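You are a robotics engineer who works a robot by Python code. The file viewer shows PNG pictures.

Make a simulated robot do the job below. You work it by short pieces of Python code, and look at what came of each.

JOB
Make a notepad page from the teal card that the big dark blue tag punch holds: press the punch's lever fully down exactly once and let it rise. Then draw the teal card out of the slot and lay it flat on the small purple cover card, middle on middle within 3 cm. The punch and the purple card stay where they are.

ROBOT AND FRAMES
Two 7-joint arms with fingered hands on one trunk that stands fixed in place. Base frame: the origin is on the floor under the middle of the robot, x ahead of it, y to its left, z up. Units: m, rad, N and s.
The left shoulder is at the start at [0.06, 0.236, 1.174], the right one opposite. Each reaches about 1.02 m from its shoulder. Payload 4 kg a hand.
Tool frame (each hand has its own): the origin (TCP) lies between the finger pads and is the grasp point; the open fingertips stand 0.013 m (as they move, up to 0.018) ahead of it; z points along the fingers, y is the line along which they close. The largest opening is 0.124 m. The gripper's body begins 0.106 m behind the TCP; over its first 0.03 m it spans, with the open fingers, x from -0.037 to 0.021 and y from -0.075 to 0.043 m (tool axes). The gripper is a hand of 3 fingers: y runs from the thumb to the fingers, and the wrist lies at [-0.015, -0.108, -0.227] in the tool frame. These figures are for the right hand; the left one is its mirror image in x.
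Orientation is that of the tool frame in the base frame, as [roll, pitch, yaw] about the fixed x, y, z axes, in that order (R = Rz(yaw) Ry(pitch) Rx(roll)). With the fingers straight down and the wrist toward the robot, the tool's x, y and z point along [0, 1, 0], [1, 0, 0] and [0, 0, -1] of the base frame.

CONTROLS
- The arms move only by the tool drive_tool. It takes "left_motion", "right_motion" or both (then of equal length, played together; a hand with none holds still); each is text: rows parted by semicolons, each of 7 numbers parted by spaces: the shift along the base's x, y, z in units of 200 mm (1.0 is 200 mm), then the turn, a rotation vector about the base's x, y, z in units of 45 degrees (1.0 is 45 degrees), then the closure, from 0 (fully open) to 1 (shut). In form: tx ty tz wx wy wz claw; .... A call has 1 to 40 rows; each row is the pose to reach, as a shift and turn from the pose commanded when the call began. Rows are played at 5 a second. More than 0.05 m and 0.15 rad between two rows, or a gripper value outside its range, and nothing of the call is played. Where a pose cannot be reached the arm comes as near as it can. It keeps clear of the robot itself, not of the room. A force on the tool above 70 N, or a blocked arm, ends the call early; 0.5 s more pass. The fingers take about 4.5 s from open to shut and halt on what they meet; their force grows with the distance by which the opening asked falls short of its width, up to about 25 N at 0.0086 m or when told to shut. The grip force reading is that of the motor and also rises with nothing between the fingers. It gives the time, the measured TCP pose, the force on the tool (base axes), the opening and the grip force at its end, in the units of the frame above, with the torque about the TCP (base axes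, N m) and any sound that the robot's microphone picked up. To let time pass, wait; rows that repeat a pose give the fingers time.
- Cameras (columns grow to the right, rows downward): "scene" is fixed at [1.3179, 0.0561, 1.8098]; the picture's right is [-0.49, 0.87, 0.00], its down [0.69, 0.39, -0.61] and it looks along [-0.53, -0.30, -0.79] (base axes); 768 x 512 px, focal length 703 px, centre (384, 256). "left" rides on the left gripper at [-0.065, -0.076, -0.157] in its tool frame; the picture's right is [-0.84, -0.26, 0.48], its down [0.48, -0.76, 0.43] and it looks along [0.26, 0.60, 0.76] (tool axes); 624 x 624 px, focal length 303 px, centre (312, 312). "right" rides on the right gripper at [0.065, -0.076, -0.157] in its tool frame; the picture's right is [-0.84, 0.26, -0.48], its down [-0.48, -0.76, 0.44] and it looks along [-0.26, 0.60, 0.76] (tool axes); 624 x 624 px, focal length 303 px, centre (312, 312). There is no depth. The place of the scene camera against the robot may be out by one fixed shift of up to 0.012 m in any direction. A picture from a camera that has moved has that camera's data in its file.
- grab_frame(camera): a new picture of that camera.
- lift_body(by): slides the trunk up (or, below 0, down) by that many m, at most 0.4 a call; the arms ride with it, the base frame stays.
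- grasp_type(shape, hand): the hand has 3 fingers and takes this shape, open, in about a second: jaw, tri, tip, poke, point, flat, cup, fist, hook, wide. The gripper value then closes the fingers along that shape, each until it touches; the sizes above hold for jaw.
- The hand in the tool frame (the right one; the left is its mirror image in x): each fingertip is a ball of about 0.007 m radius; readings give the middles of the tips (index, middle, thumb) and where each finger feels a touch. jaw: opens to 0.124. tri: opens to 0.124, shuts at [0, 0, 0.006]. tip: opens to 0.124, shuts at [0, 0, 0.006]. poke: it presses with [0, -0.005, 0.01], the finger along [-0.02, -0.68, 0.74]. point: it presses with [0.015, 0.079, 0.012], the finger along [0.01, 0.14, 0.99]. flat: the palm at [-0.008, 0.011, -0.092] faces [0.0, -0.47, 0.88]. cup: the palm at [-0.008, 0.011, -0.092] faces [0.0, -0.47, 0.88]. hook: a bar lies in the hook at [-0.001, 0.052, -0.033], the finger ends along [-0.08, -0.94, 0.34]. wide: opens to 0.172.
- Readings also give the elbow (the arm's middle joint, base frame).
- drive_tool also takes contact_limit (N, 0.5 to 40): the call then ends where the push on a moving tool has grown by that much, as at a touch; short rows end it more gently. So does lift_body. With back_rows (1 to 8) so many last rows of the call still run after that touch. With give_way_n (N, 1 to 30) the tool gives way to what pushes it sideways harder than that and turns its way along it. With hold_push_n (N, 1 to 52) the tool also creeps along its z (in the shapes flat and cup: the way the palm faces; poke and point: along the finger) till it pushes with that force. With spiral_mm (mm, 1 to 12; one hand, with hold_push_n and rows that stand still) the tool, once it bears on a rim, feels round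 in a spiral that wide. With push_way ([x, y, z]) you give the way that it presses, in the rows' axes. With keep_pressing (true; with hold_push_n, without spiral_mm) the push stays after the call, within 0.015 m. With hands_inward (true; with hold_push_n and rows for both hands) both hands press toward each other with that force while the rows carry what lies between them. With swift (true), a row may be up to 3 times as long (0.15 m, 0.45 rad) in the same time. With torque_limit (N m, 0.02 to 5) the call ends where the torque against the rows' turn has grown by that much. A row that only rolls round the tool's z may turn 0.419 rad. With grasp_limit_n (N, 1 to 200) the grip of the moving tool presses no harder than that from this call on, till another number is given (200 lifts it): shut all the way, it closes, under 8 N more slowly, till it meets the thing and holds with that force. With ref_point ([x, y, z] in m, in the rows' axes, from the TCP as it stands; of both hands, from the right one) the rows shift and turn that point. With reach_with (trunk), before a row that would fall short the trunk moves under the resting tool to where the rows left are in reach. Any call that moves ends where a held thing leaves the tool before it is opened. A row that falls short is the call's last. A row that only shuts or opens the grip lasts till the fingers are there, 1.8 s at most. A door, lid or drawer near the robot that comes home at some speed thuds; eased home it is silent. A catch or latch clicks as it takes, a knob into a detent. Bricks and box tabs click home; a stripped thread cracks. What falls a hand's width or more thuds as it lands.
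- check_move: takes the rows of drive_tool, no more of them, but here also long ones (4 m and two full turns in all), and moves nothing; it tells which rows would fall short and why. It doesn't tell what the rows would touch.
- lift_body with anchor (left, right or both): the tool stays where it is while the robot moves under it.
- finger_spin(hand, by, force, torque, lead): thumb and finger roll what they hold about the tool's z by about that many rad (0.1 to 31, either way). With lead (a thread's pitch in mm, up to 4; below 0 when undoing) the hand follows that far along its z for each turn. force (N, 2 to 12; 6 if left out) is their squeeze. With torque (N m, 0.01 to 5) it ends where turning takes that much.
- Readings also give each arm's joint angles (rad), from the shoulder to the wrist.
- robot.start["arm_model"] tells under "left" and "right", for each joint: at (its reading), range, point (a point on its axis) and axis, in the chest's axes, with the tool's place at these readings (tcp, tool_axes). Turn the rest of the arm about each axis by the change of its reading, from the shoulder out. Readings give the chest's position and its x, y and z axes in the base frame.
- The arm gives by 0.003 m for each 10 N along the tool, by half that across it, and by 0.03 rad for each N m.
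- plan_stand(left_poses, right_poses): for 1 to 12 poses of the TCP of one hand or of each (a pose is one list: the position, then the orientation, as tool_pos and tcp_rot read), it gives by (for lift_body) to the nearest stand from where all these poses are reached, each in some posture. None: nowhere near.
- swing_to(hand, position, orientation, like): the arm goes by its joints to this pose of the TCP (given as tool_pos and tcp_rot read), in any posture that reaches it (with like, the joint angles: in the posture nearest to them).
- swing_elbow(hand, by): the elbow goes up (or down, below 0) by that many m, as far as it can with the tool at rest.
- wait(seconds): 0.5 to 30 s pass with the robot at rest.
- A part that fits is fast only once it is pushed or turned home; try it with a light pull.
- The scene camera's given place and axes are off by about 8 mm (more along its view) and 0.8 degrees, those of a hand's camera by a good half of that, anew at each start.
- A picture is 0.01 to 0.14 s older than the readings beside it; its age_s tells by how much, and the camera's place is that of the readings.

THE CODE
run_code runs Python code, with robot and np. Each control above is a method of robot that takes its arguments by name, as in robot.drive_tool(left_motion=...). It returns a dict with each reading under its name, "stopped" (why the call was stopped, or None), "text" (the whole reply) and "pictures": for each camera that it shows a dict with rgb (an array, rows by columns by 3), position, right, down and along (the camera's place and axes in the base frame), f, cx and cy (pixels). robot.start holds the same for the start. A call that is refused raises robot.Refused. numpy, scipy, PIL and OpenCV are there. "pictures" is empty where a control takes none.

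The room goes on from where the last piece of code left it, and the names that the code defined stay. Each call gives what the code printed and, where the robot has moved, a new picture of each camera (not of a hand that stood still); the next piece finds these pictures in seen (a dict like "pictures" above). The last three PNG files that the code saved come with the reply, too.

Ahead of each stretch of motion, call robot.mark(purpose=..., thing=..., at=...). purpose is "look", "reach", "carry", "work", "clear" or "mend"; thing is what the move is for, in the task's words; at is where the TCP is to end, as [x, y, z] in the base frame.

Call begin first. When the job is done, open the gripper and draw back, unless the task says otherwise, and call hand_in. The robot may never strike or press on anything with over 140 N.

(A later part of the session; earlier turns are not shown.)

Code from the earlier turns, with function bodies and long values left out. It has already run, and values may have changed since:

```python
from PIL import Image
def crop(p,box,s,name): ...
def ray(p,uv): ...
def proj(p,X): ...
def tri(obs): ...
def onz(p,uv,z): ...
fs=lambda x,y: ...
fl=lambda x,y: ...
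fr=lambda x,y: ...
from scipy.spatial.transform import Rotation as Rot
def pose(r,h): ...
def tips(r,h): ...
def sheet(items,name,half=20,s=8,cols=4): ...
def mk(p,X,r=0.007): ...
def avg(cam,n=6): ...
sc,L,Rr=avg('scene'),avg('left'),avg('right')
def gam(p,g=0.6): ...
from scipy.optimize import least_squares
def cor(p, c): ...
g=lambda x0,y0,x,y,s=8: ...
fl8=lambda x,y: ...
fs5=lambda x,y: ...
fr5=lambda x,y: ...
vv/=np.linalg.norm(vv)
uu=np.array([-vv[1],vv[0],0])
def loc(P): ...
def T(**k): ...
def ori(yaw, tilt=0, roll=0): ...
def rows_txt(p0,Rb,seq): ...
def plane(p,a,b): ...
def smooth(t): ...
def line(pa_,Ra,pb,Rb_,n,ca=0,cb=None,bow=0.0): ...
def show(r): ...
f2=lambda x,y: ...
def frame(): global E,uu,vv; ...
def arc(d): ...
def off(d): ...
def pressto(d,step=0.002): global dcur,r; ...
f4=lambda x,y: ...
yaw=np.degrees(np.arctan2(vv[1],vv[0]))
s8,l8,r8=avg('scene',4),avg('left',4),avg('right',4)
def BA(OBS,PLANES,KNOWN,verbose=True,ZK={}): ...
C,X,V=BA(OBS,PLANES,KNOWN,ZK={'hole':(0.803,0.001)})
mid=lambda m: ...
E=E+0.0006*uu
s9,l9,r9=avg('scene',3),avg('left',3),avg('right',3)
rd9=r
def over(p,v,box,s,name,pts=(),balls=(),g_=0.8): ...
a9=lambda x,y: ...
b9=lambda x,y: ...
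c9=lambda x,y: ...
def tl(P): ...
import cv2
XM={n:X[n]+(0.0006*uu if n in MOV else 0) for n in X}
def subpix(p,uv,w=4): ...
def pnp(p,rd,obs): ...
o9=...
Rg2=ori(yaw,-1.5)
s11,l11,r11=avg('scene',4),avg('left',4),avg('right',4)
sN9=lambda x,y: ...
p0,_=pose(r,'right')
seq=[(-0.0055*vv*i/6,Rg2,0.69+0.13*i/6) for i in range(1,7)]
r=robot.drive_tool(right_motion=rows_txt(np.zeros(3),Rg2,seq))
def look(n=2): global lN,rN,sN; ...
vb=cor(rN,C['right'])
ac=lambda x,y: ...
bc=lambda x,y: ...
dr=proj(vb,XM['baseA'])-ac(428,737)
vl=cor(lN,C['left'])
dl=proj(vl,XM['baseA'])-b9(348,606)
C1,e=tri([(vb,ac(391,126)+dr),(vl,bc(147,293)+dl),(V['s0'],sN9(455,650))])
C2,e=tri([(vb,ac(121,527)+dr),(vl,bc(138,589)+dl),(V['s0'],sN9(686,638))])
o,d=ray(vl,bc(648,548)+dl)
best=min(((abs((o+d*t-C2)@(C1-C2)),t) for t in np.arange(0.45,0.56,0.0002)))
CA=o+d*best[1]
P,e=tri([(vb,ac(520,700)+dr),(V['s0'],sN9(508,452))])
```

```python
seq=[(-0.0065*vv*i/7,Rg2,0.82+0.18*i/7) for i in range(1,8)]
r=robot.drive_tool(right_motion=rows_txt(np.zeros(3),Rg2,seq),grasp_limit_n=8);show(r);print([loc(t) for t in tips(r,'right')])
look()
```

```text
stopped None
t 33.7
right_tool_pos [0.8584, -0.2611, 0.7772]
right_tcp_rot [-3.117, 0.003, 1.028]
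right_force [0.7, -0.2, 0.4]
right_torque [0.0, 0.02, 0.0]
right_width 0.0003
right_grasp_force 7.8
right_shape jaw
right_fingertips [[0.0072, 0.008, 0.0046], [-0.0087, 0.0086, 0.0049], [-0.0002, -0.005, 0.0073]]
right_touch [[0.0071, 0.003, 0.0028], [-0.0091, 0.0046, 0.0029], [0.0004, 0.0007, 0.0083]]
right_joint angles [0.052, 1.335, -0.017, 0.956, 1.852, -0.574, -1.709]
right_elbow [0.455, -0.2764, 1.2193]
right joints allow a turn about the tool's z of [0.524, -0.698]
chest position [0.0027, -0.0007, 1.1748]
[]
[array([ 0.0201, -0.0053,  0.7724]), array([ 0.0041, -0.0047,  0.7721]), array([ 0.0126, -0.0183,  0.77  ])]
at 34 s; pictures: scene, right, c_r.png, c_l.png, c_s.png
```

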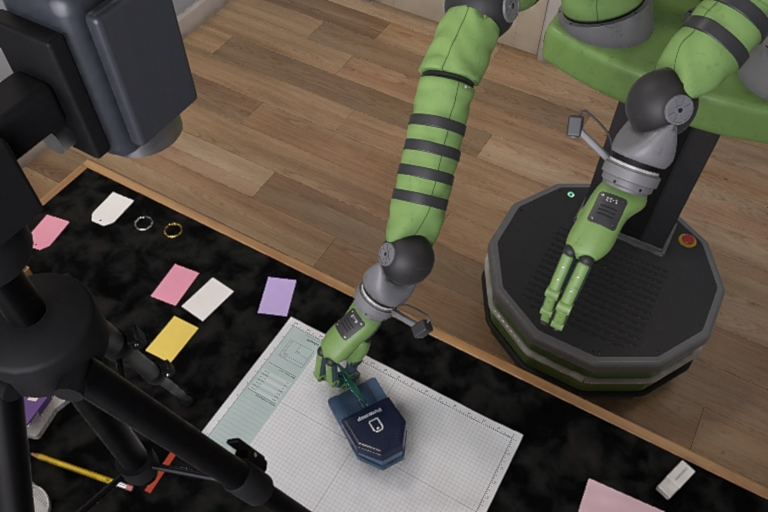

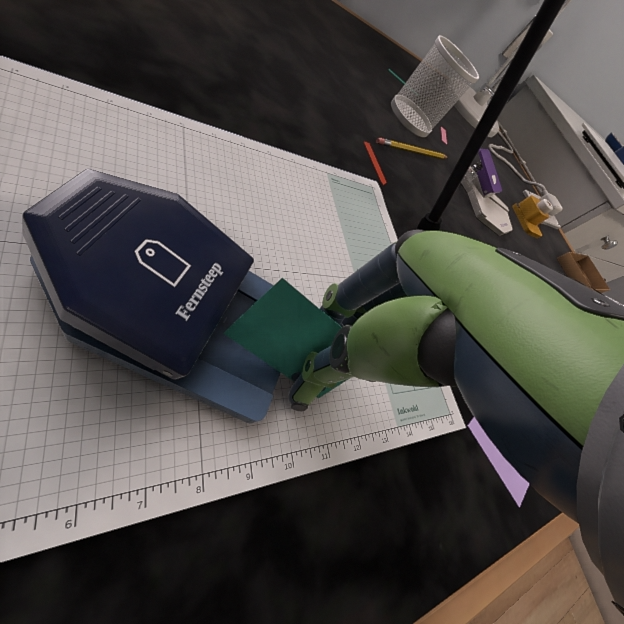

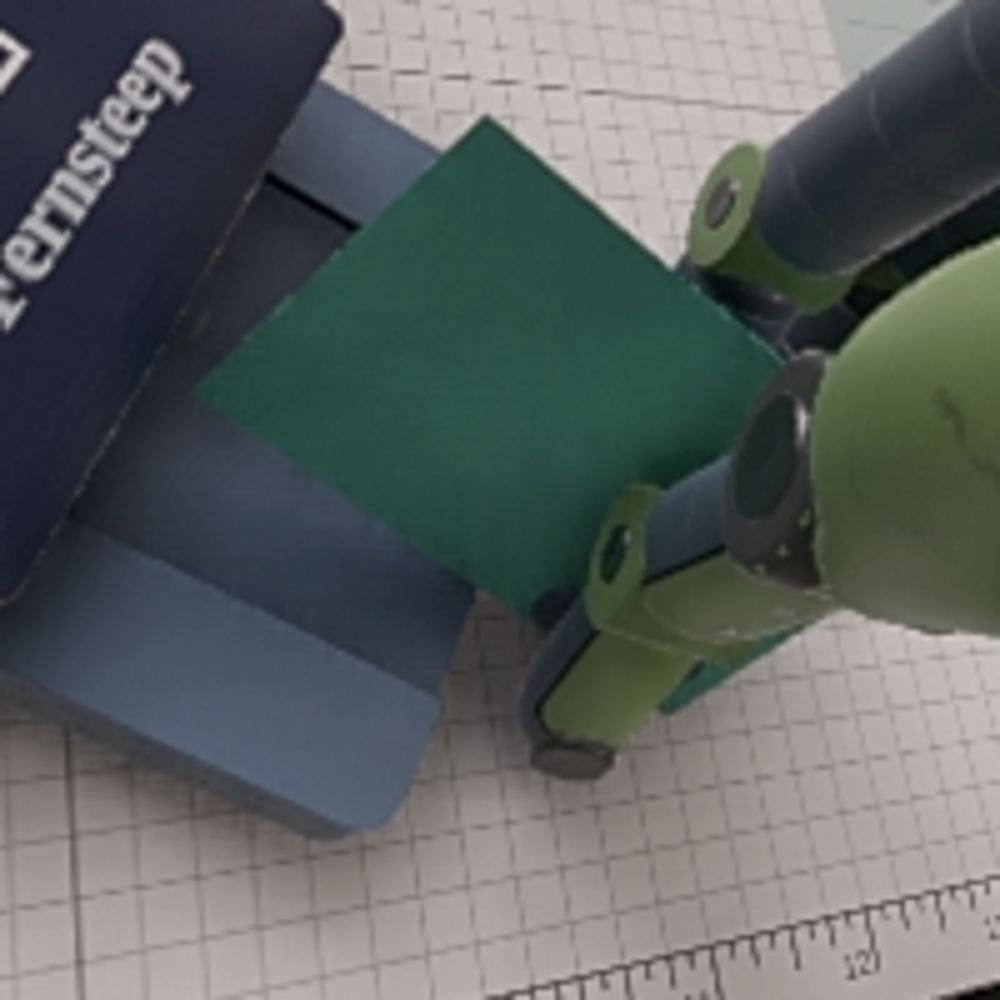

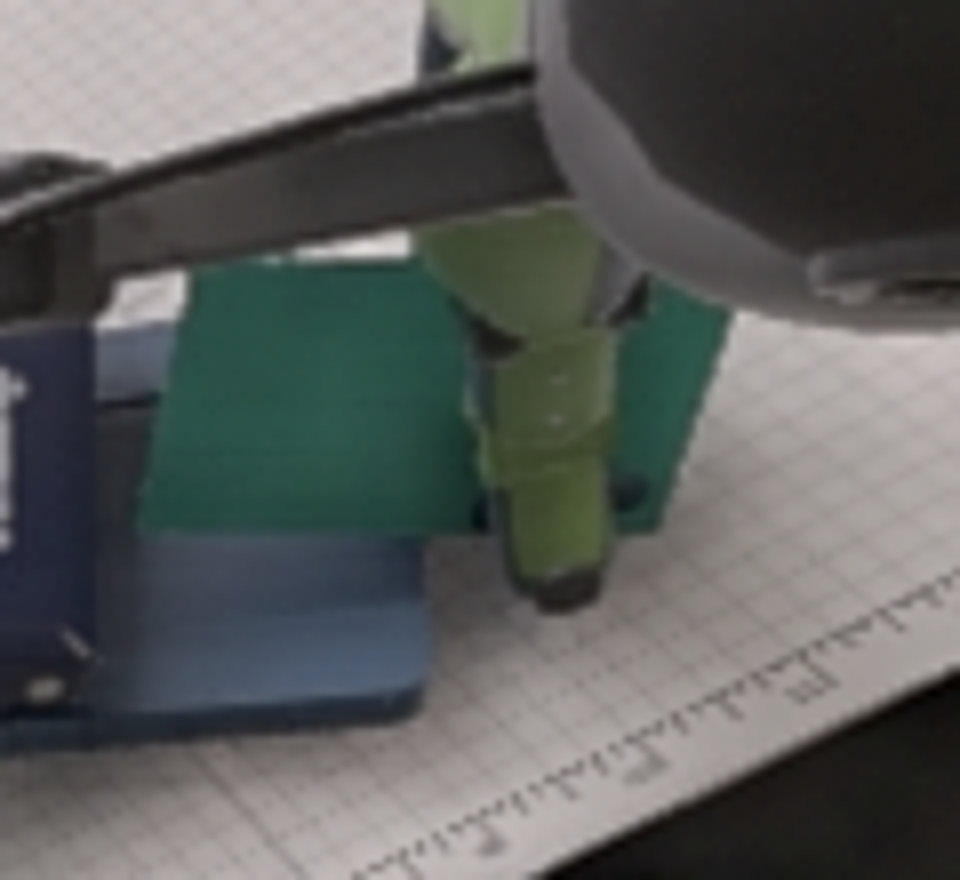

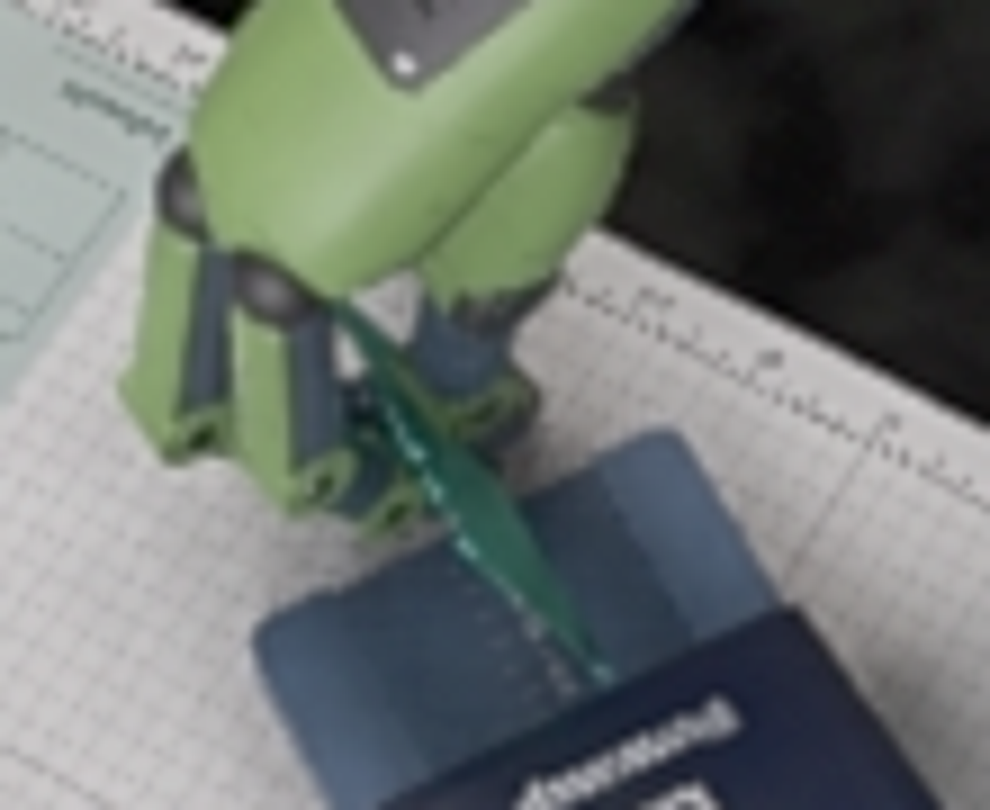

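```python
rd12=r;r12,l12,s12=rN,lN,sN
vb=cor(rN,C['right']);dr=proj(vb,XM['baseA'])-ac(440,697);vl=cor(lN,C['left']);dl=proj(vl,XM['baseA'])-b9(348,606);print(dr,dl)
Lc,Wc=0.0762,0.0508
CM={'no':np.array([-Lc/2,-Wc/2,0]),'ni':np.array([Lc/2,-Wc/2,0]),'fi':np.array([Lc/2,Wc/2,0]),'fo':np.array([-Lc/2,Wc/2,0])}
def fitcard(obs,c0,R0_):
    def res(x): 
        R=Rot.from_rotvec(x[3:]).as_matrix()@R0_
        return np.ravel([proj(v,c0+x[:3]+R@CM[n])-uv for n,v,uv in obs])
    s=least_squares(res,np.zeros(6),x_scale=[.01]*3+[.3]*3);print('res',np.round(s.fun,1))
    return c0+s.x[:3],Rot.from_rotvec(s.x[3:]).as_matrix()@R0_
obs=[('fi',vb,ac(487,114)+dr),('ni',vb,ac(193,388)+dr),('no',vb,ac(665,715)+dr),('ni',vl,bc(137,528)+dl),('no',vl,bc(660,533)+dl),('fi',V['s0'],sN9(467,558)),('ni',V['s0'],sN9(615,685))]
p12,R12=pose(r,'right')
cc,Rc=fitcard(obs,E+0.035*uu+[0,0,0.02],ori(yaw,55))
for n in CM: print(n,loc(cc+Rc@CM[n]),np.round(R12.T@(cc+Rc@CM[n]-p12),4))
ct=R12.T@(cc-p12);Rct=R12.T@Rc;print(ct,np.round(Rct,3))
pc=np.mean([X['pur%d'%i] for i in(1,2,3,4)],0);pa=X['pur1']-X['pur4']+X['pur2']-X['pur3'];pa[2]=0;pa/=np.linalg.norm(pa);ya=np.degrees(np.arctan2(pa[1],pa[0]));pb=np.array([pa[1],-pa[0],0]);print(pc,ya)
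for ang in(55,45,35,25):
    Rcw=ori(ya-90,ang);Rt=Rcw@Rct.T
    lowmid=pc-Wc/2*pb+[0,0,0.004];cw=lowmid+Rcw[:,1]*Wc/2;pt=cw-Rt@ct
    print(ang,np.round(pt,4),'tool z',np.round(Rt[:,2],2),'tips',[np.round([(q-pc)@pa,(q-pc)@pb,q[2]-pc[2]],4).tolist() for q in (pt+Rt@np.array(t) for t in r['right_fingertips'])],'wrist',np.round(pt+Rt@[-0.015,-0.108,-0.227],3))
    print(robot.check_move(right_motion=rows_txt(p12,R12,[(p12-0.05*uu+[0,0,.012],R12,1),(pt+[0,0,0.025],Rt,1),(pt,Rt,1),(pt+0.03*pb,Rt,1),(pt+0.03*pb+[0,0,.06],Rt,1)]))['text'])
```

```text
[-0.4113403   0.64851286] [-0.93487746 -0.67127973]
res [ 0.2 -0.4  0.2 -0.3  0.1 -0.4  0.6  1.1 -0.1  1.2  1.2  0.6 -0.4 -0.7]
no [-0.0029 -0.011   0.7642] [-0.0157  0.0024  0.013 ]
ni [ 0.0718 -0.0076  0.7787] [ 0.059   0.0055 -0.0018]
fi [0.0621 0.0115 0.8247] [ 0.0491  0.0235 -0.0483]
fo [-0.0127  0.008   0.8103] [-0.0256  0.0204 -0.0335]
[ 0.01666341  0.01295829 -0.0176391 ] [[ 0.98  -0.195  0.031]
 [ 0.04   0.353  0.935]
 [-0.194 -0.915  0.354]]
[ 0.78524124 -0.46395043  0.76048647] 21.81628024459181
55 [ 0.7567 -0.4473  0.7747] tool z [-0.27  0.15 -0.95] tips [[-0.0138, -0.02, 0.0065], [-0.0294, -0.0181, 0.0089], [-0.0221, -0.0326, 0.0085]] wrist [ 0.761 -0.392  1.02 ]
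every row is in reach
right fingertips at the last pose, as now bent (base frame): [[0.775, -0.477, 0.828], [0.761, -0.485, 0.83], [0.762, -0.469, 0.83]]
45 [ 0.7574 -0.4489  0.7746] tool z [-0.33  0.3  -0.9 ] tips [[-0.0138, -0.0197, 0.0056], [-0.0294, -0.0174, 0.0076], [-0.0221, -0.0317, 0.0097]] wrist [ 0.778 -0.434  1.025]
every row is in reach
right fingertips at the last pose, as now bent (base frame): [[0.776, -0.477, 0.827], [0.761, -0.486, 0.828], [0.763, -0.47, 0.831]]
35 [ 0.758  -0.4505  0.7743] tool z [-0.38  0.44 -0.81] tips [[-0.0138, -0.0195, 0.0045], [-0.0294, -0.0169, 0.0061], [-0.0221, -0.0306, 0.0107]] wrist [ 0.795 -0.476  1.022]
right hand would fall short: row 2, 3, 4, 5 (row 2: the arm is stretched; short by 0.008 m and 0.035 rad; no clear posture reaches the last pose from here; it does with the tool turned by [0.175, -0.401, -0.297] rad about the base axes; with reach_with the robot looks for a place from which the rows are in reach)
right fingertips at the last pose, as now bent (base frame): [[0.776, -0.478, 0.826], [0.761, -0.486, 0.827], [0.763, -0.471, 0.832]]
25 [ 0.7587 -0.4521  0.7736] tool z [-0.43  0.56 -0.71] tips [[-0.0138, -0.0195, 0.0035], [-0.0294, -0.0167, 0.0046], [-0.0221, -0.0294, 0.0115]] wrist [ 0.811 -0.517  1.011]
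right hand would fall short: row 2, 3, 4, 5 (row 2: the arm is stretched; short by 0.044 m and 0.244 rad; no clear posture reaches the last pose from here; it does with the tool turned by [-0.209, -0.436, -0.209] rad about the base axes; with reach_with the robot looks for a place from which the rows are in reach)
right fingertips at the last pose, as now bent (base frame): [[0.776, -0.478, 0.825], [0.761, -0.487, 0.825], [0.764, -0.472, 0.833]]
at 34 s; pictures: scene
```

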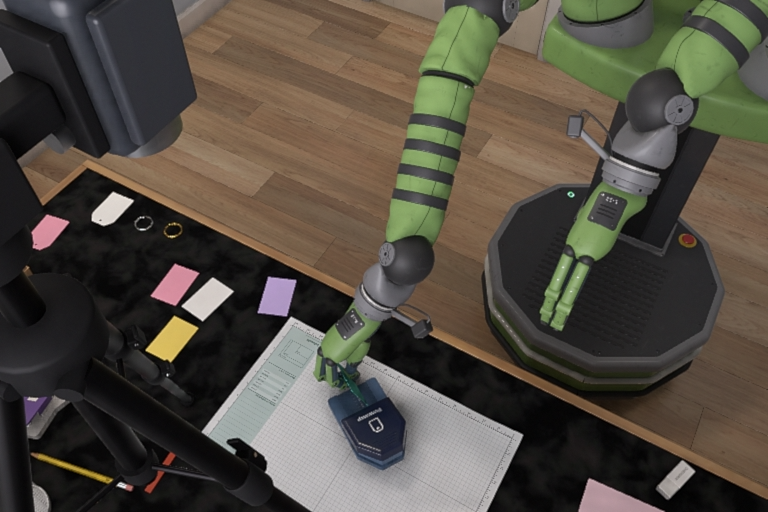

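```python
out=-0.055*uu+np.array([0,0,0.012])
robot.mark(purpose='work',thing='the teal card',at=[float(x) for x in p12+out])
seq=[(-a*uu+np.array([0,0,z]),Rg2,1.0) for a,z in((.001,.0015),(.004,.003),(.010,.005),(.018,.007),(.028,.0085),(.038,.010),(.047,.011),(.055,.012))]
r=robot.drive_tool(right_motion=rows_txt(np.zeros(3),Rg2,seq),grasp_limit_n=6);show(r)
rN=avg('right',2);over(rN,None,(185,255,385,455),5,'c_r.png')
```

```text
stopped None
t 35.8
right_tool_pos [0.8277, -0.3075, 0.79]
right_tcp_rot [-3.119, 0.001, 1.028]
right_force [-0.2, -0.4, -0.5]
right_torque [-0.01, -0.01, -0.03]
right_width 0.0006
right_grasp_force 6.3
right_shape jaw
right_fingertips [[0.0078, 0.0073, 0.0041], [-0.0087, 0.0081, 0.0051], [-0.0001, -0.0065, 0.0074]]
right_touch [[0.0069, 0.0031, 0.0024], [-0.0088, 0.0033, 0.0029], [0.0013, 0.0006, 0.0083]]
right_joint angles [0.079, 1.21, -0.08, 1.155, 1.763, -0.483, -1.597]
right_elbow [0.4423, -0.3028, 1.2638]
right joints allow a turn about the tool's z of [0.873, -0.524]
chest position [0.0026, -0.0009, 1.1748]
[]
at 36 s; pictures: scene, right, c_r.png
```

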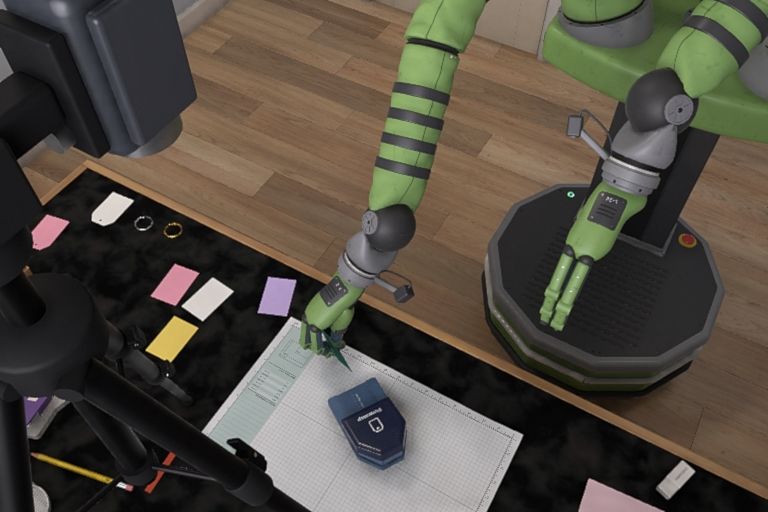

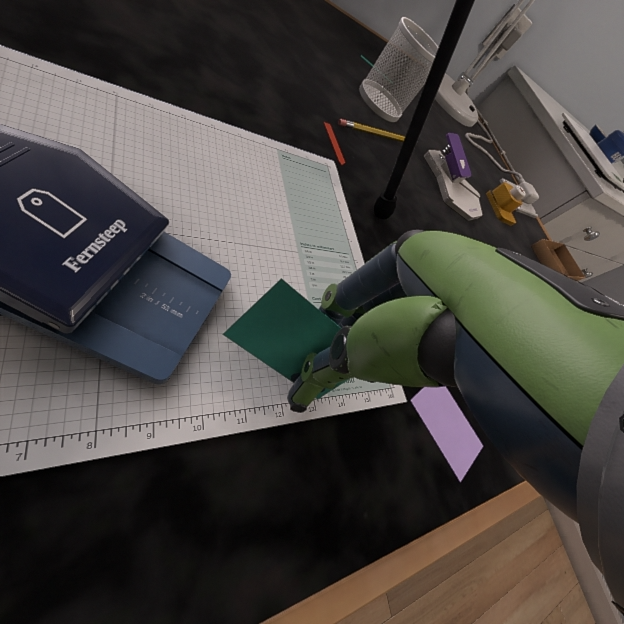

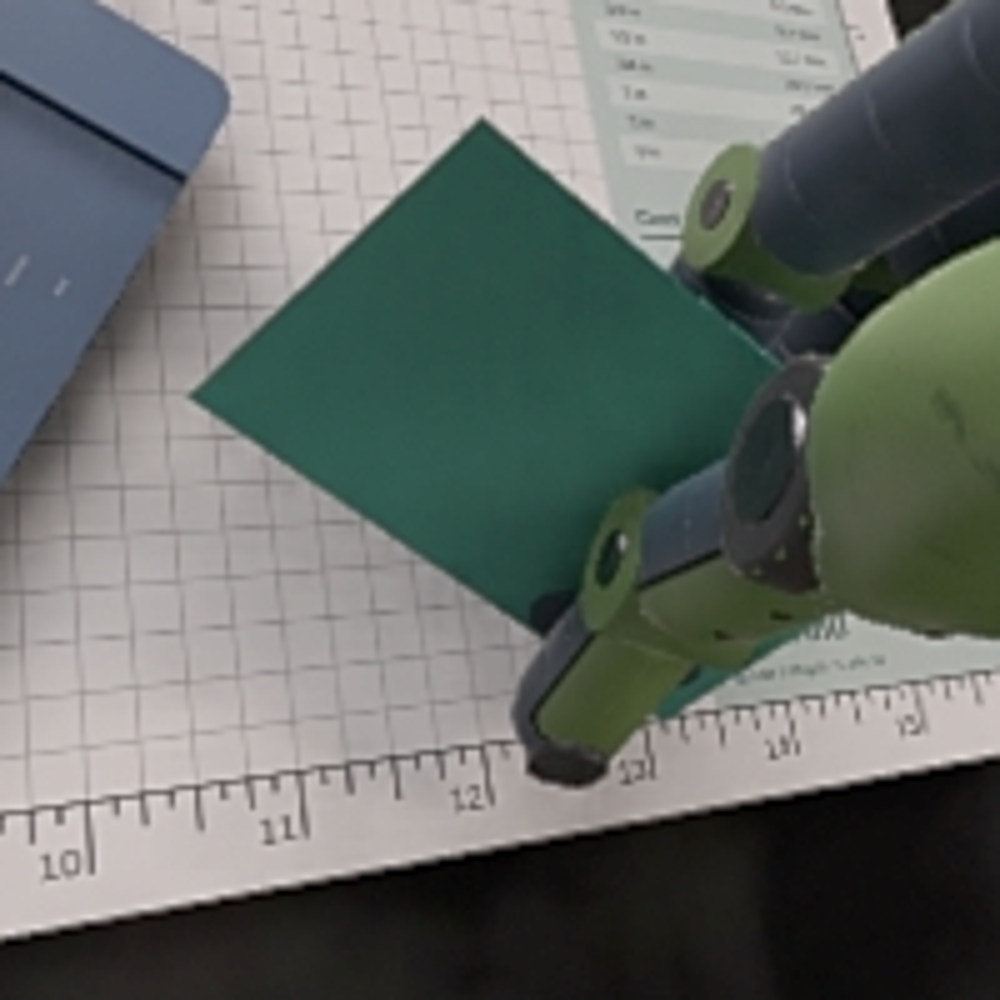

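```python
Rpl=ori(ya-90,-1.5)
pl=pc-0.0224*pa-0.0255*pb;pl[2]=0.7757
robot.mark(purpose='carry',thing='the teal card',at=[float(x) for x in pl])
p0,_=pose(r,'right')
r=robot.drive_tool(right_motion=rows_txt(p0,Rg2,line(p0,Rg2,pl+[0,0,0.008],Rpl,11,1,1,bow=0.008)));show(r);print(pl)
sN,rN=avg('scene',3),avg('right',3);rd13=r
PU=[X['pur%d'%i] for i in(1,2,3,4)]
over(rN,cor(rN,C['right']),(165,255,385,455),5,'c_r.png',PU+[X['matNR'],X['gNR']])
over(sN,V['s0'],(230,245,330,335),10,'c_s.png',PU)
```

```text
stopped None
t 38.4
right_tool_pos [0.7545, -0.4483, 0.7823]
right_tcp_rot [-3.117, 0.001, 0.382]
right_force [1.0, -0.2, 0.4]
right_torque [-0.01, 0.02, 0.02]
right_width 0.0005
right_grasp_force 5.4
right_shape jaw
right_fingertips [[0.0078, 0.0073, 0.0041], [-0.0087, 0.0081, 0.0051], [-0.0001, -0.0065, 0.0074]]
right_touch [[0.0068, 0.0018, 0.0016], [-0.009, 0.0032, 0.0022], [0.001, 0.0007, 0.0079]]
right_joint angles [0.145, 1.147, -0.201, 1.239, 1.894, -0.684, -1.192]
right_elbow [0.4349, -0.3367, 1.2712]
right joints allow a turn about the tool's z of [0.873, -2.443]
chest position [0.0022, -0.0004, 1.1746]
[]
[ 0.75496891 -0.44860128  0.7757    ]
at 38 s; pictures: scene, right, c_r.png, c_s.png
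```

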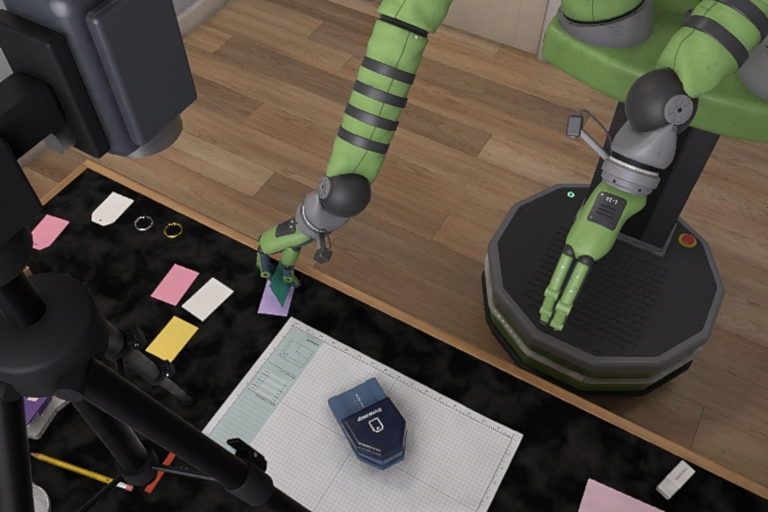

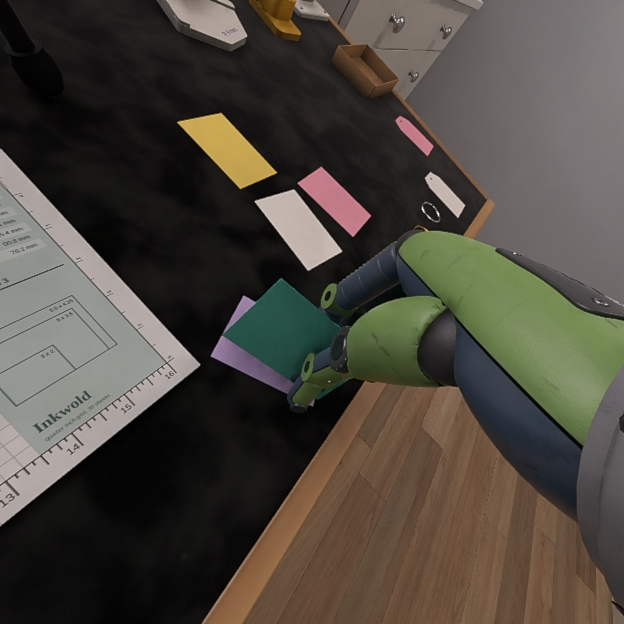

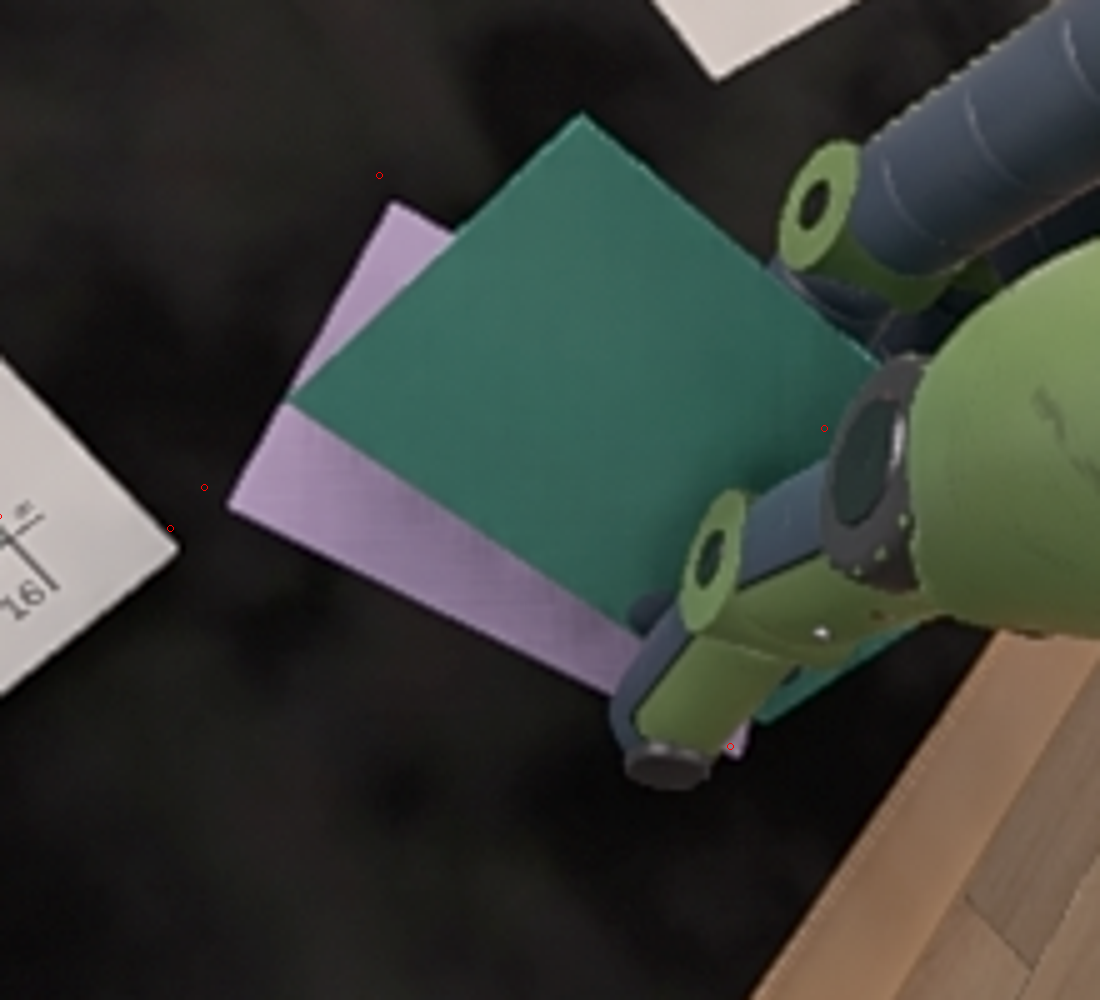

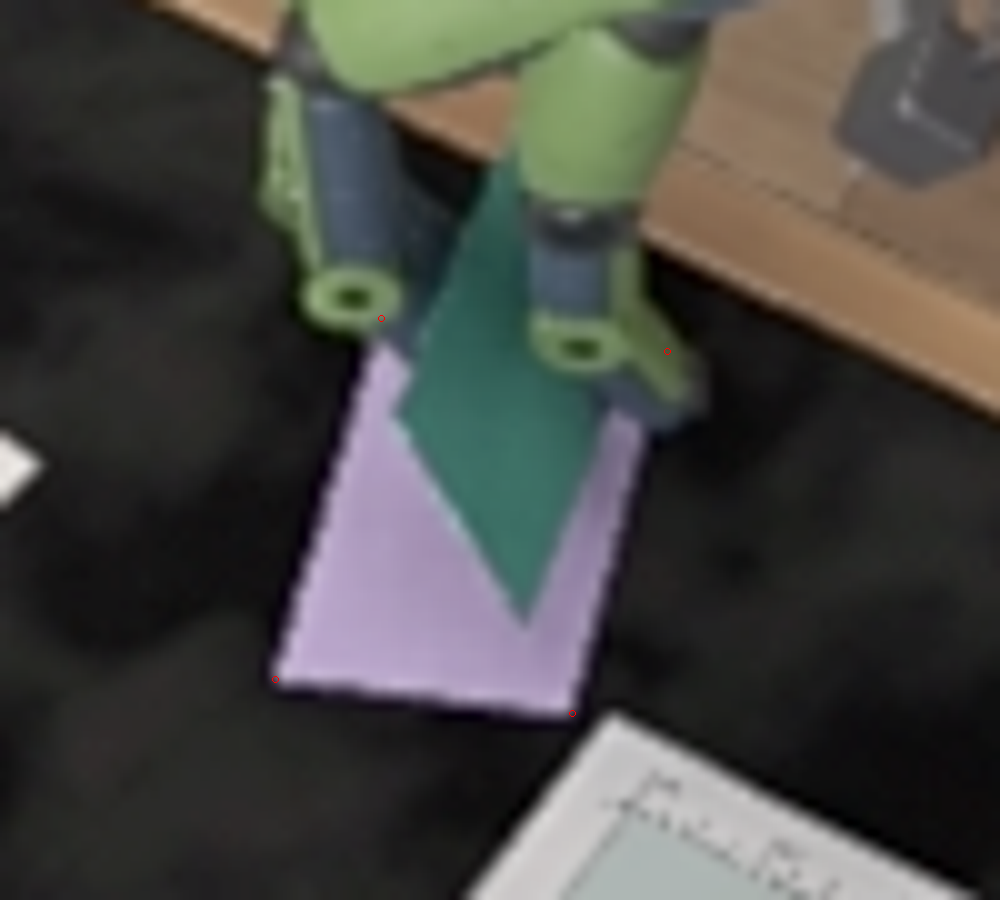

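```python
v=cor(rN,C['right']);a13=lambda x,y:np.array((165+x/5,255+y/5));c13=lambda x,y:np.array((230+x/10,245+y/10))
p13,R13=pose(r,'right')
def res(x):
    d=x[:3];w=dict(v);w['position']=v['position']+d
    o=[proj(w,X['pur1'])-a13(226,505),proj(w,X['pur2'])-a13(393,199),proj(w,X['pur4'])-a13(741,760),proj(w,X['matNR'])-a13(180,548),proj(w,X['gNR'])-a13(8,536)]
    o+=[2*(proj(V['s0'],p13+d+R13@(ct+Rct@CM[n]))-uv+[0,0.5]) for n,uv in(('ni',c13(526,632)),('fi',c13(393,413)))]
    return np.ravel(o)
s=least_squares(res,np.zeros(3));print(s.x,np.round(s.fun,1))
def ploc(q): return np.round([(q-pc)@pa,(q-pc)@pb,q[2]-pc[2]],4)
for n in CM: print(n,ploc(p13+s.x+R13@(ct+Rct@CM[n])))
print([ploc(t+s.x) for t in tips(r,'right')])
```

```text
[0.00245426 0.00087137 0.00310252] [-1.5  0.  -0.9 -0.9 -1.2 -0.3  1.1 -0.3  1.7 -0.1 -1.1 -0.2 -0.8  0.9]
no [-0.0359 -0.0237  0.0119]
ni [ 0.0389 -0.0204  0.0265]
fi [ 0.029  -0.0013  0.0725]
fo [-0.0457 -0.0046  0.0579]
[array([-0.0123, -0.0187,  0.0206]), array([-0.0288, -0.0179,  0.0196]), array([-0.0202, -0.0325,  0.0177])]
at 38 s; pictures: none, as the robot has not moved
```

```python
seq=[(-0.002*pa*s_+np.array([0,0,-0.008*s_]),Rpl,1.0) for s_ in(0.3,0.6,0.8,0.92,1)]
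r=robot.drive_tool(right_motion=rows_txt(np.zeros(3),Rpl,seq),contact_limit=2.5);show(r)
if r['stopped'] is None:
    p0,_=pose(r,'right')
    robot.mark(purpose='carry',thing='the teal card',at=[float(x) for x in p0+0.029*pb])
    cs=np.linspace(1,0.44,16)[1:]
    seq=[(pb*min(0.029,max(0,(1-c)*0.06-0.0015)),Rpl,c) for c in cs]
    r=robot.drive_tool(right_motion=rows_txt(np.zeros(3),Rpl,seq));show(r)
sN,rN=avg('scene',3),avg('right',3)
over(rN,None,(135,255,385,495),4,'c_r.png')
over(sN,V['s0'],(220,235,330,335),9,'c_s.png',PU)
```

```text
stopped None
t 39.7
right_tool_pos [0.754, -0.4486, 0.7754]
right_tcp_rot [-3.117, 0.002, 0.382]
right_force [-0.1, -1.1, 0.0]
right_torque [0.0, -0.02, -0.02]
right_width 0.0005
right_grasp_force 6.5
right_shape jaw
right_fingertips [[0.0078, 0.0073, 0.0041], [-0.0087, 0.0081, 0.0051], [-0.0001, -0.0065, 0.0074]]
right_touch [[0.0079, 0.0017, 0.002], [-0.0095, 0.0035, 0.0019], [0.0011, 0.0005, 0.0075]]
right_joint angles [0.15, 1.161, -0.204, 1.232, 1.887, -0.677, -1.183]
right_elbow [0.4361, -0.3423, 1.2699]
right joints allow a turn about the tool's z of [0.873, -2.443]
chest position [0.0023, -0.0004, 1.1746]
[]
stopped None
t 43.3
right_tool_pos [0.7656, -0.4757, 0.7765]
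right_tcp_rot [-3.117, 0.001, 0.382]
right_force [0.0, -0.3, 1.5]
right_torque [-0.01, -0.05, 0.0]
right_width 0.0684
right_grasp_force 0.1
right_shape jaw
right_fingertips [[0.0077, 0.0421, 0.0046], [-0.0083, 0.0429, 0.0049], [0.0003, -0.0424, 0.0054]]
right_joint angles [0.202, 1.176, -0.176, 1.152, 1.909, -0.686, -1.269]
right_elbow [0.4319, -0.3538, 1.2558]
right joints allow a turn about the tool's z of [0.698, -0.873]
chest position [0.0023, -0.0005, 1.1746]
[]
at 43 s; pictures: scene, right, c_r.png, c_s.png
```

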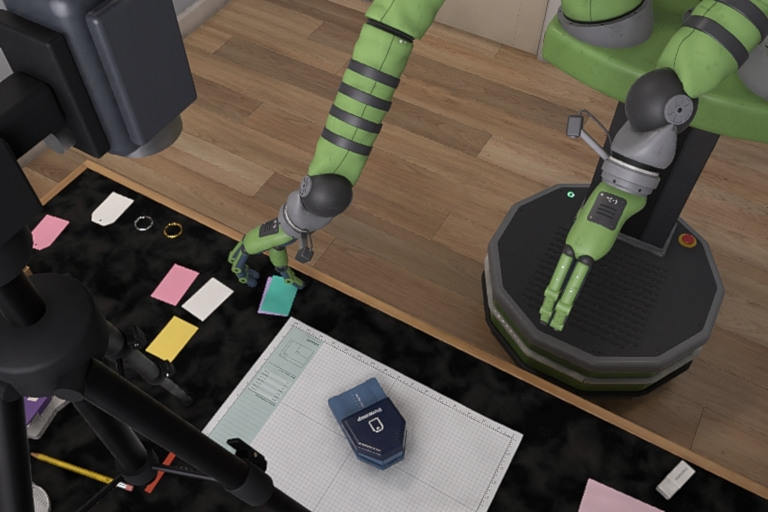

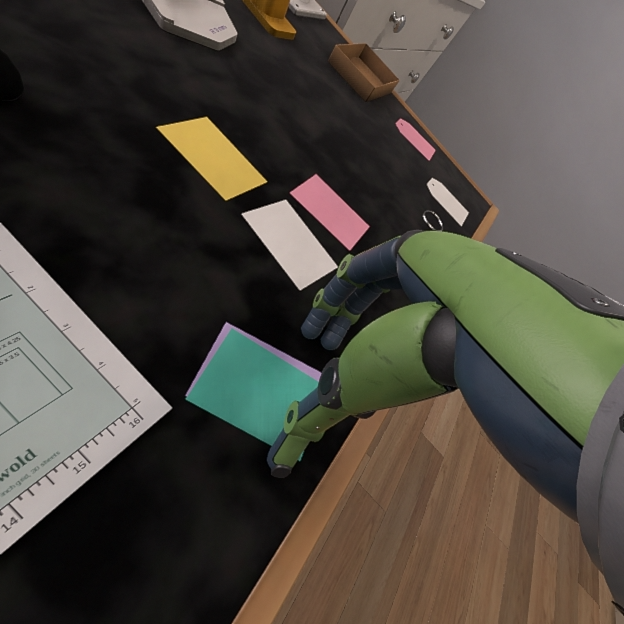

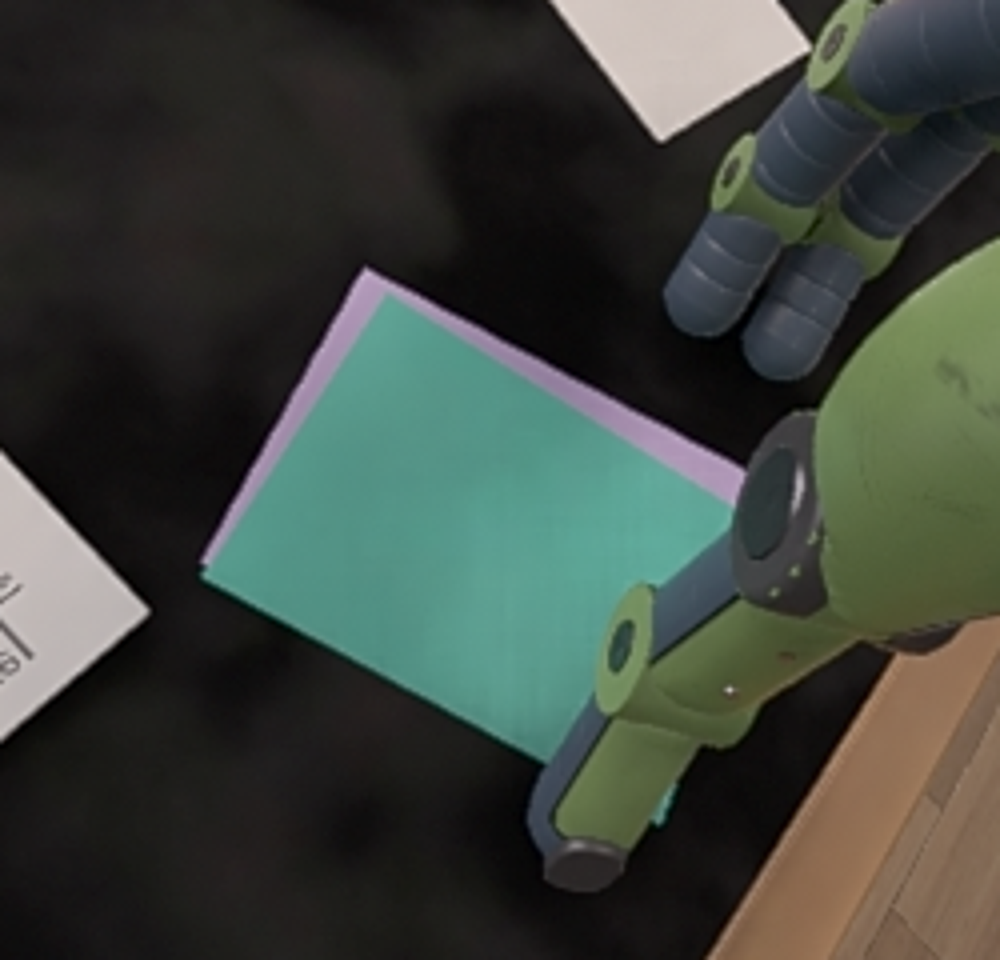

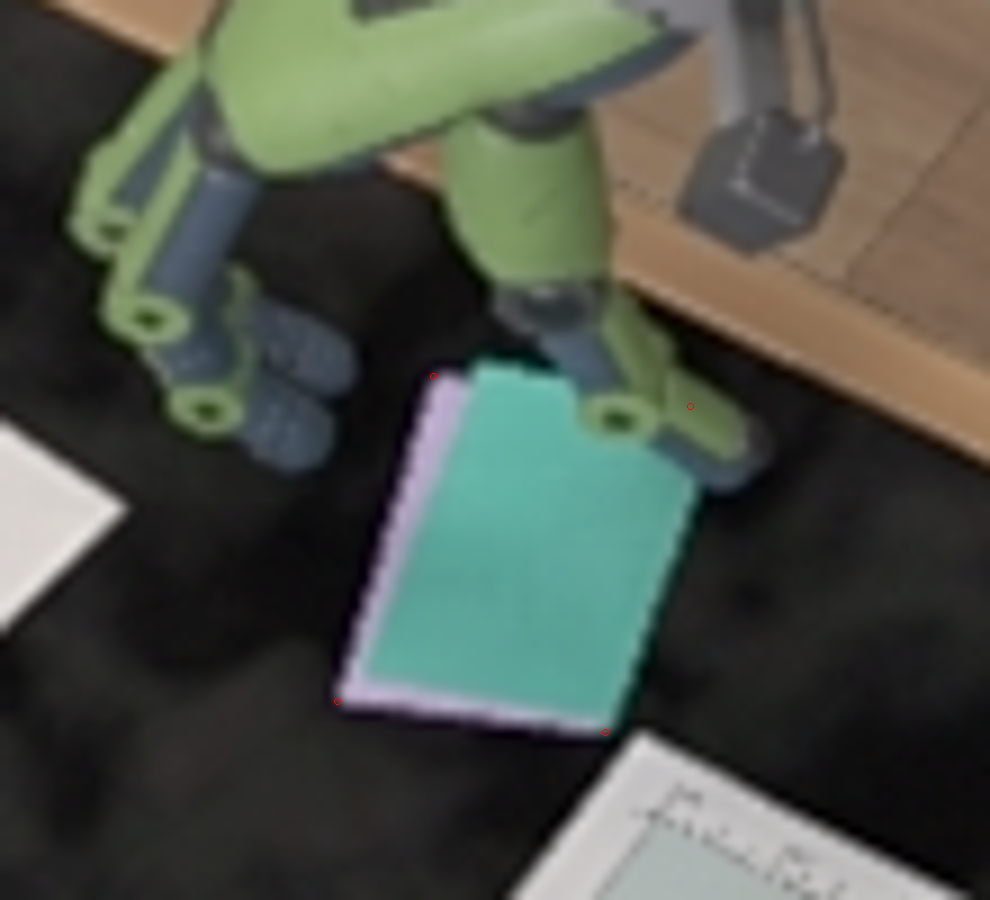

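```python
p0,_=pose(r,'right');end=p0+np.array([-0.09,0,0.16])
robot.mark(purpose='clear',thing='the teal card',at=[float(x) for x in end])
n=11;seq=[]
for i in range(1,n+1):
    s_=smooth(i/n);seq.append((p0+np.array([-0.09*s_**2,0,0.16*s_]),Rpl,0.44*(1-i/n)))
r=robot.drive_tool(right_motion=rows_txt(p0,Rpl,seq));show(r)
sN,rN,lN=avg('scene',4),avg('right',3),avg('left',3)
def quad(p,v,box):
    hsv=cv2.cvtColor(p['rgb'],cv2.COLOR_RGB2HSV);m=((hsv[...,0]>72)&(hsv[...,0]<95)&(hsv[...,1]>70)&(hsv[...,2]>85)).astype(np.uint8)
    mm=np.zeros_like(m);mm[box[1]:box[3],box[0]:box[2]]=m[box[1]:box[3],box[0]:box[2]]
    nlab,lab,st,_=cv2.connectedComponentsWithStats(mm);k=1+np.argmax(st[1:,4]);ys,xs=np.nonzero(lab==k)
    P=np.array([onz(v,(x+.5,y+.5),0.7617) for x,y in zip(xs,ys)]);rect=cv2.minAreaRect((P[:,:2]*1000).astype(np.float32));return P.mean(0),rect
for nm,p,v,b in(('scene',sN,V['s0'],(240,260,320,330)),('right',rN,cor(rN,C['right']),(0,0,624,624))):
    c,rect=quad(p,v,b);print(nm,'offset mm',np.round((c-pc)[:2]*1000,1),rect[1:])
d=np.abs(sN['rgb'].astype(int)-sc['rgb']).max(2);Image.fromarray(np.clip(d*4,0,255).astype(np.uint8)).save('diff.png')
over(sN,V['s0'],(230,255,430,480),5,'c_s.png',PU)
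over(lN,None,(405,195,565,295),6,'c_l.png')
```

```text
stopped None
t 45.9
right_tool_pos [0.6736, -0.4758, 0.9333]
right_tcp_rot [-3.117, 0.002, 0.38]
right_force [-1.0, -0.5, 0.8]
right_torque [0.0, 0.03, -0.04]
right_width 0.1176
right_grasp_force 0.1
right_shape jaw
right_fingertips [[0.0081, 0.0689, 0.0052], [-0.0089, 0.0692, 0.0046], [-0.0005, -0.0694, 0.0022]]
right_joint angles [0.082, 0.716, -0.237, 1.651, 1.871, -0.688, -1.22]
right_elbow [0.3444, -0.3601, 1.4203]
right joints allow a turn about the tool's z of [2.094, -0.873]
chest position [0.003, -0.0012, 1.1733]
[]
scene offset mm [-4.3  4.4] ((77.2909164428711, 52.051300048828125), 18.390466690063477)
right offset mm [-7.5  5.2] ((75.57952880859375, 51.160736083984375), 17.44301414489746)
at 47 s; pictures: scene, right, diff.png, c_s.png, c_l.png
```

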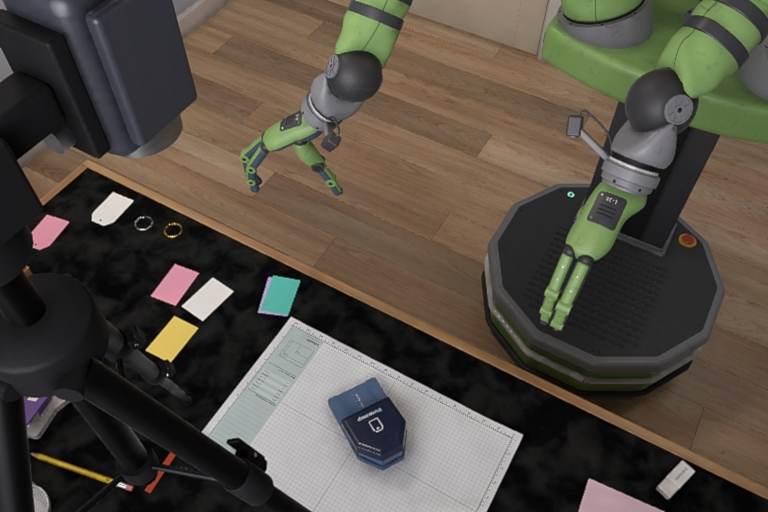

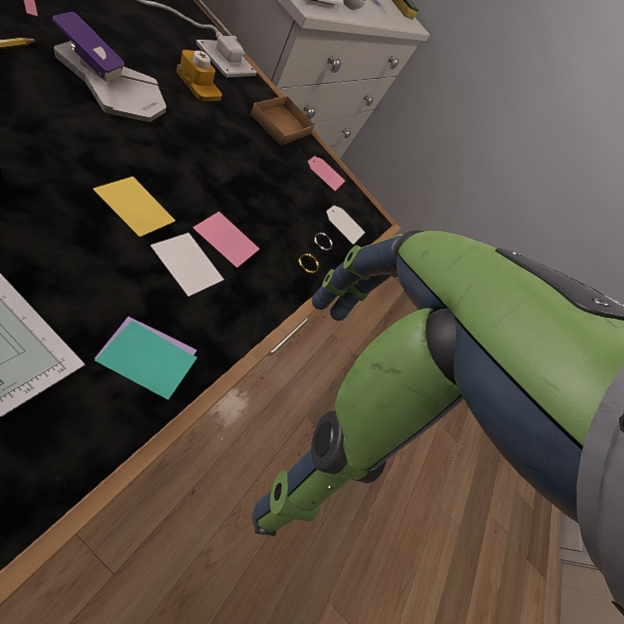

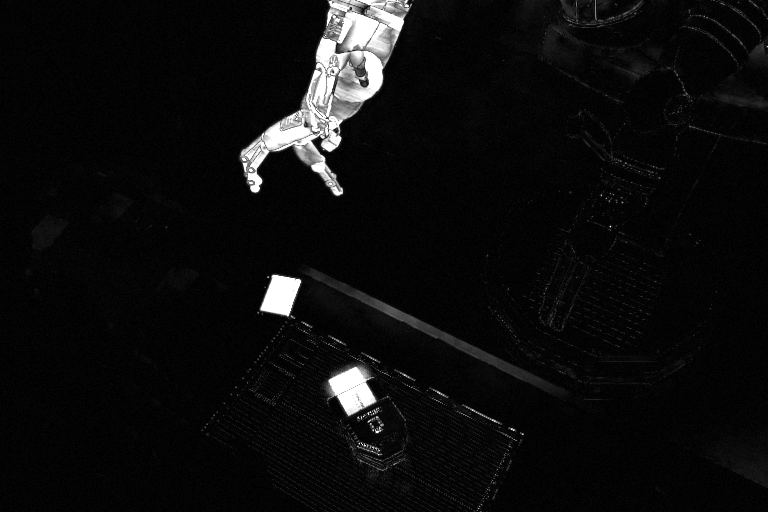

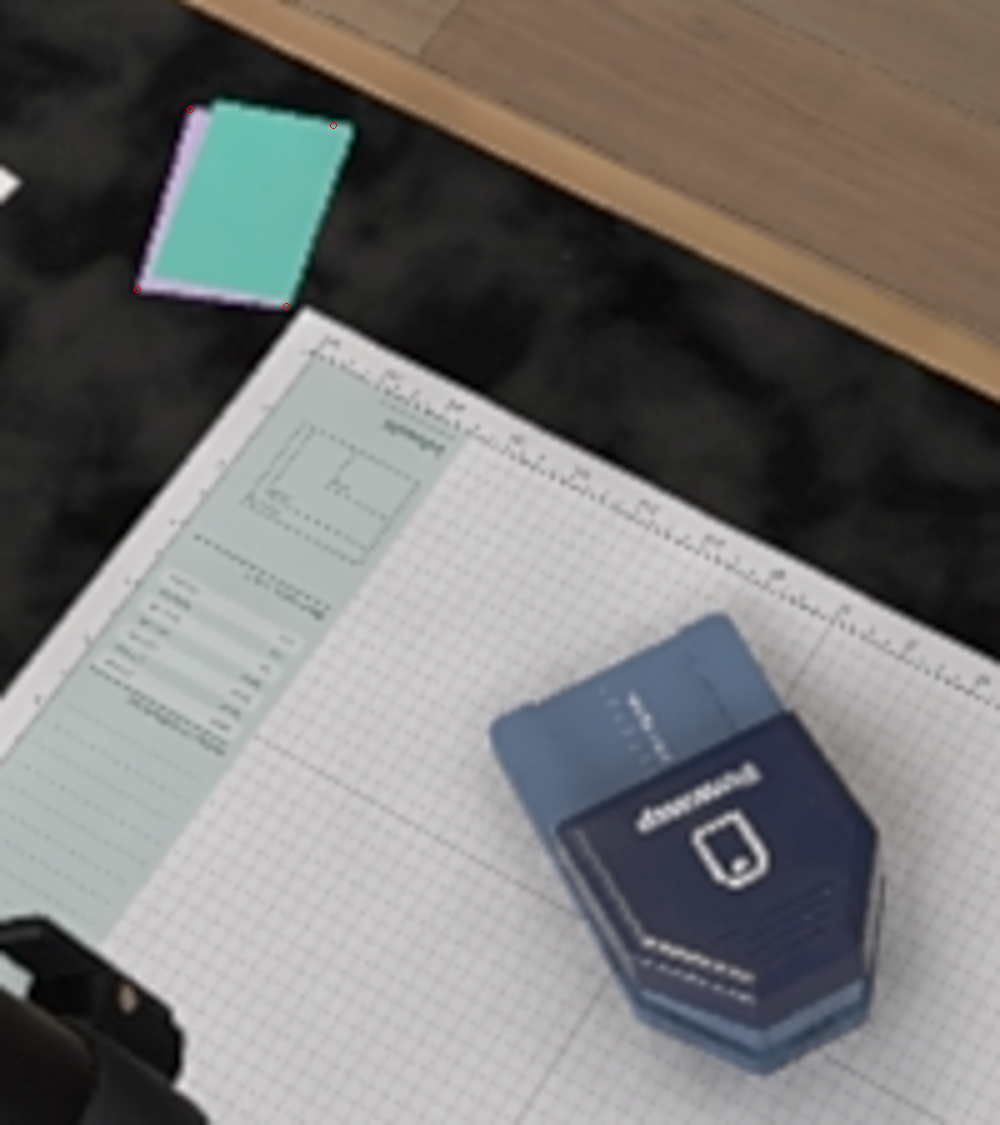

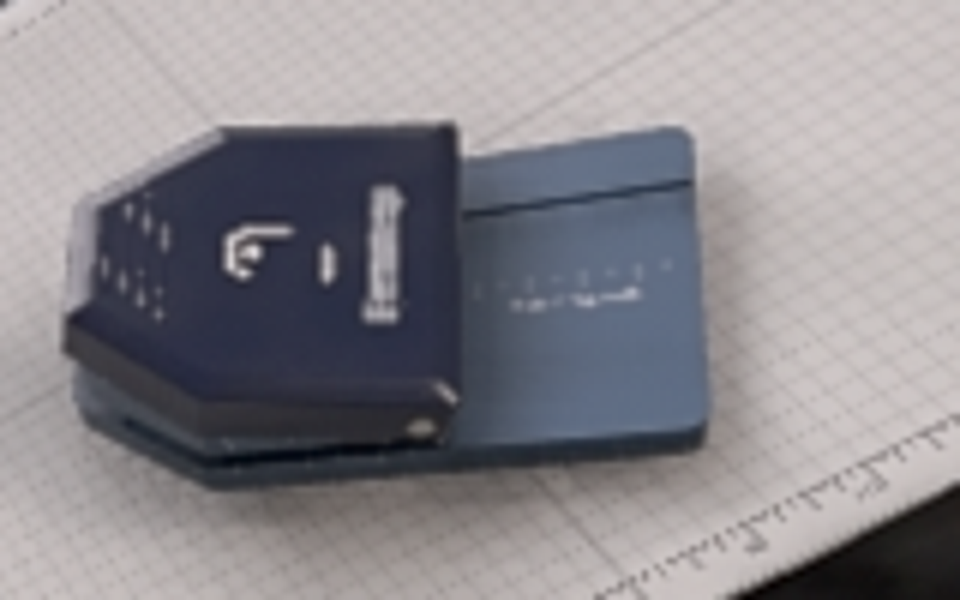

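Request:
hand_in()

```text
Handed in.
```

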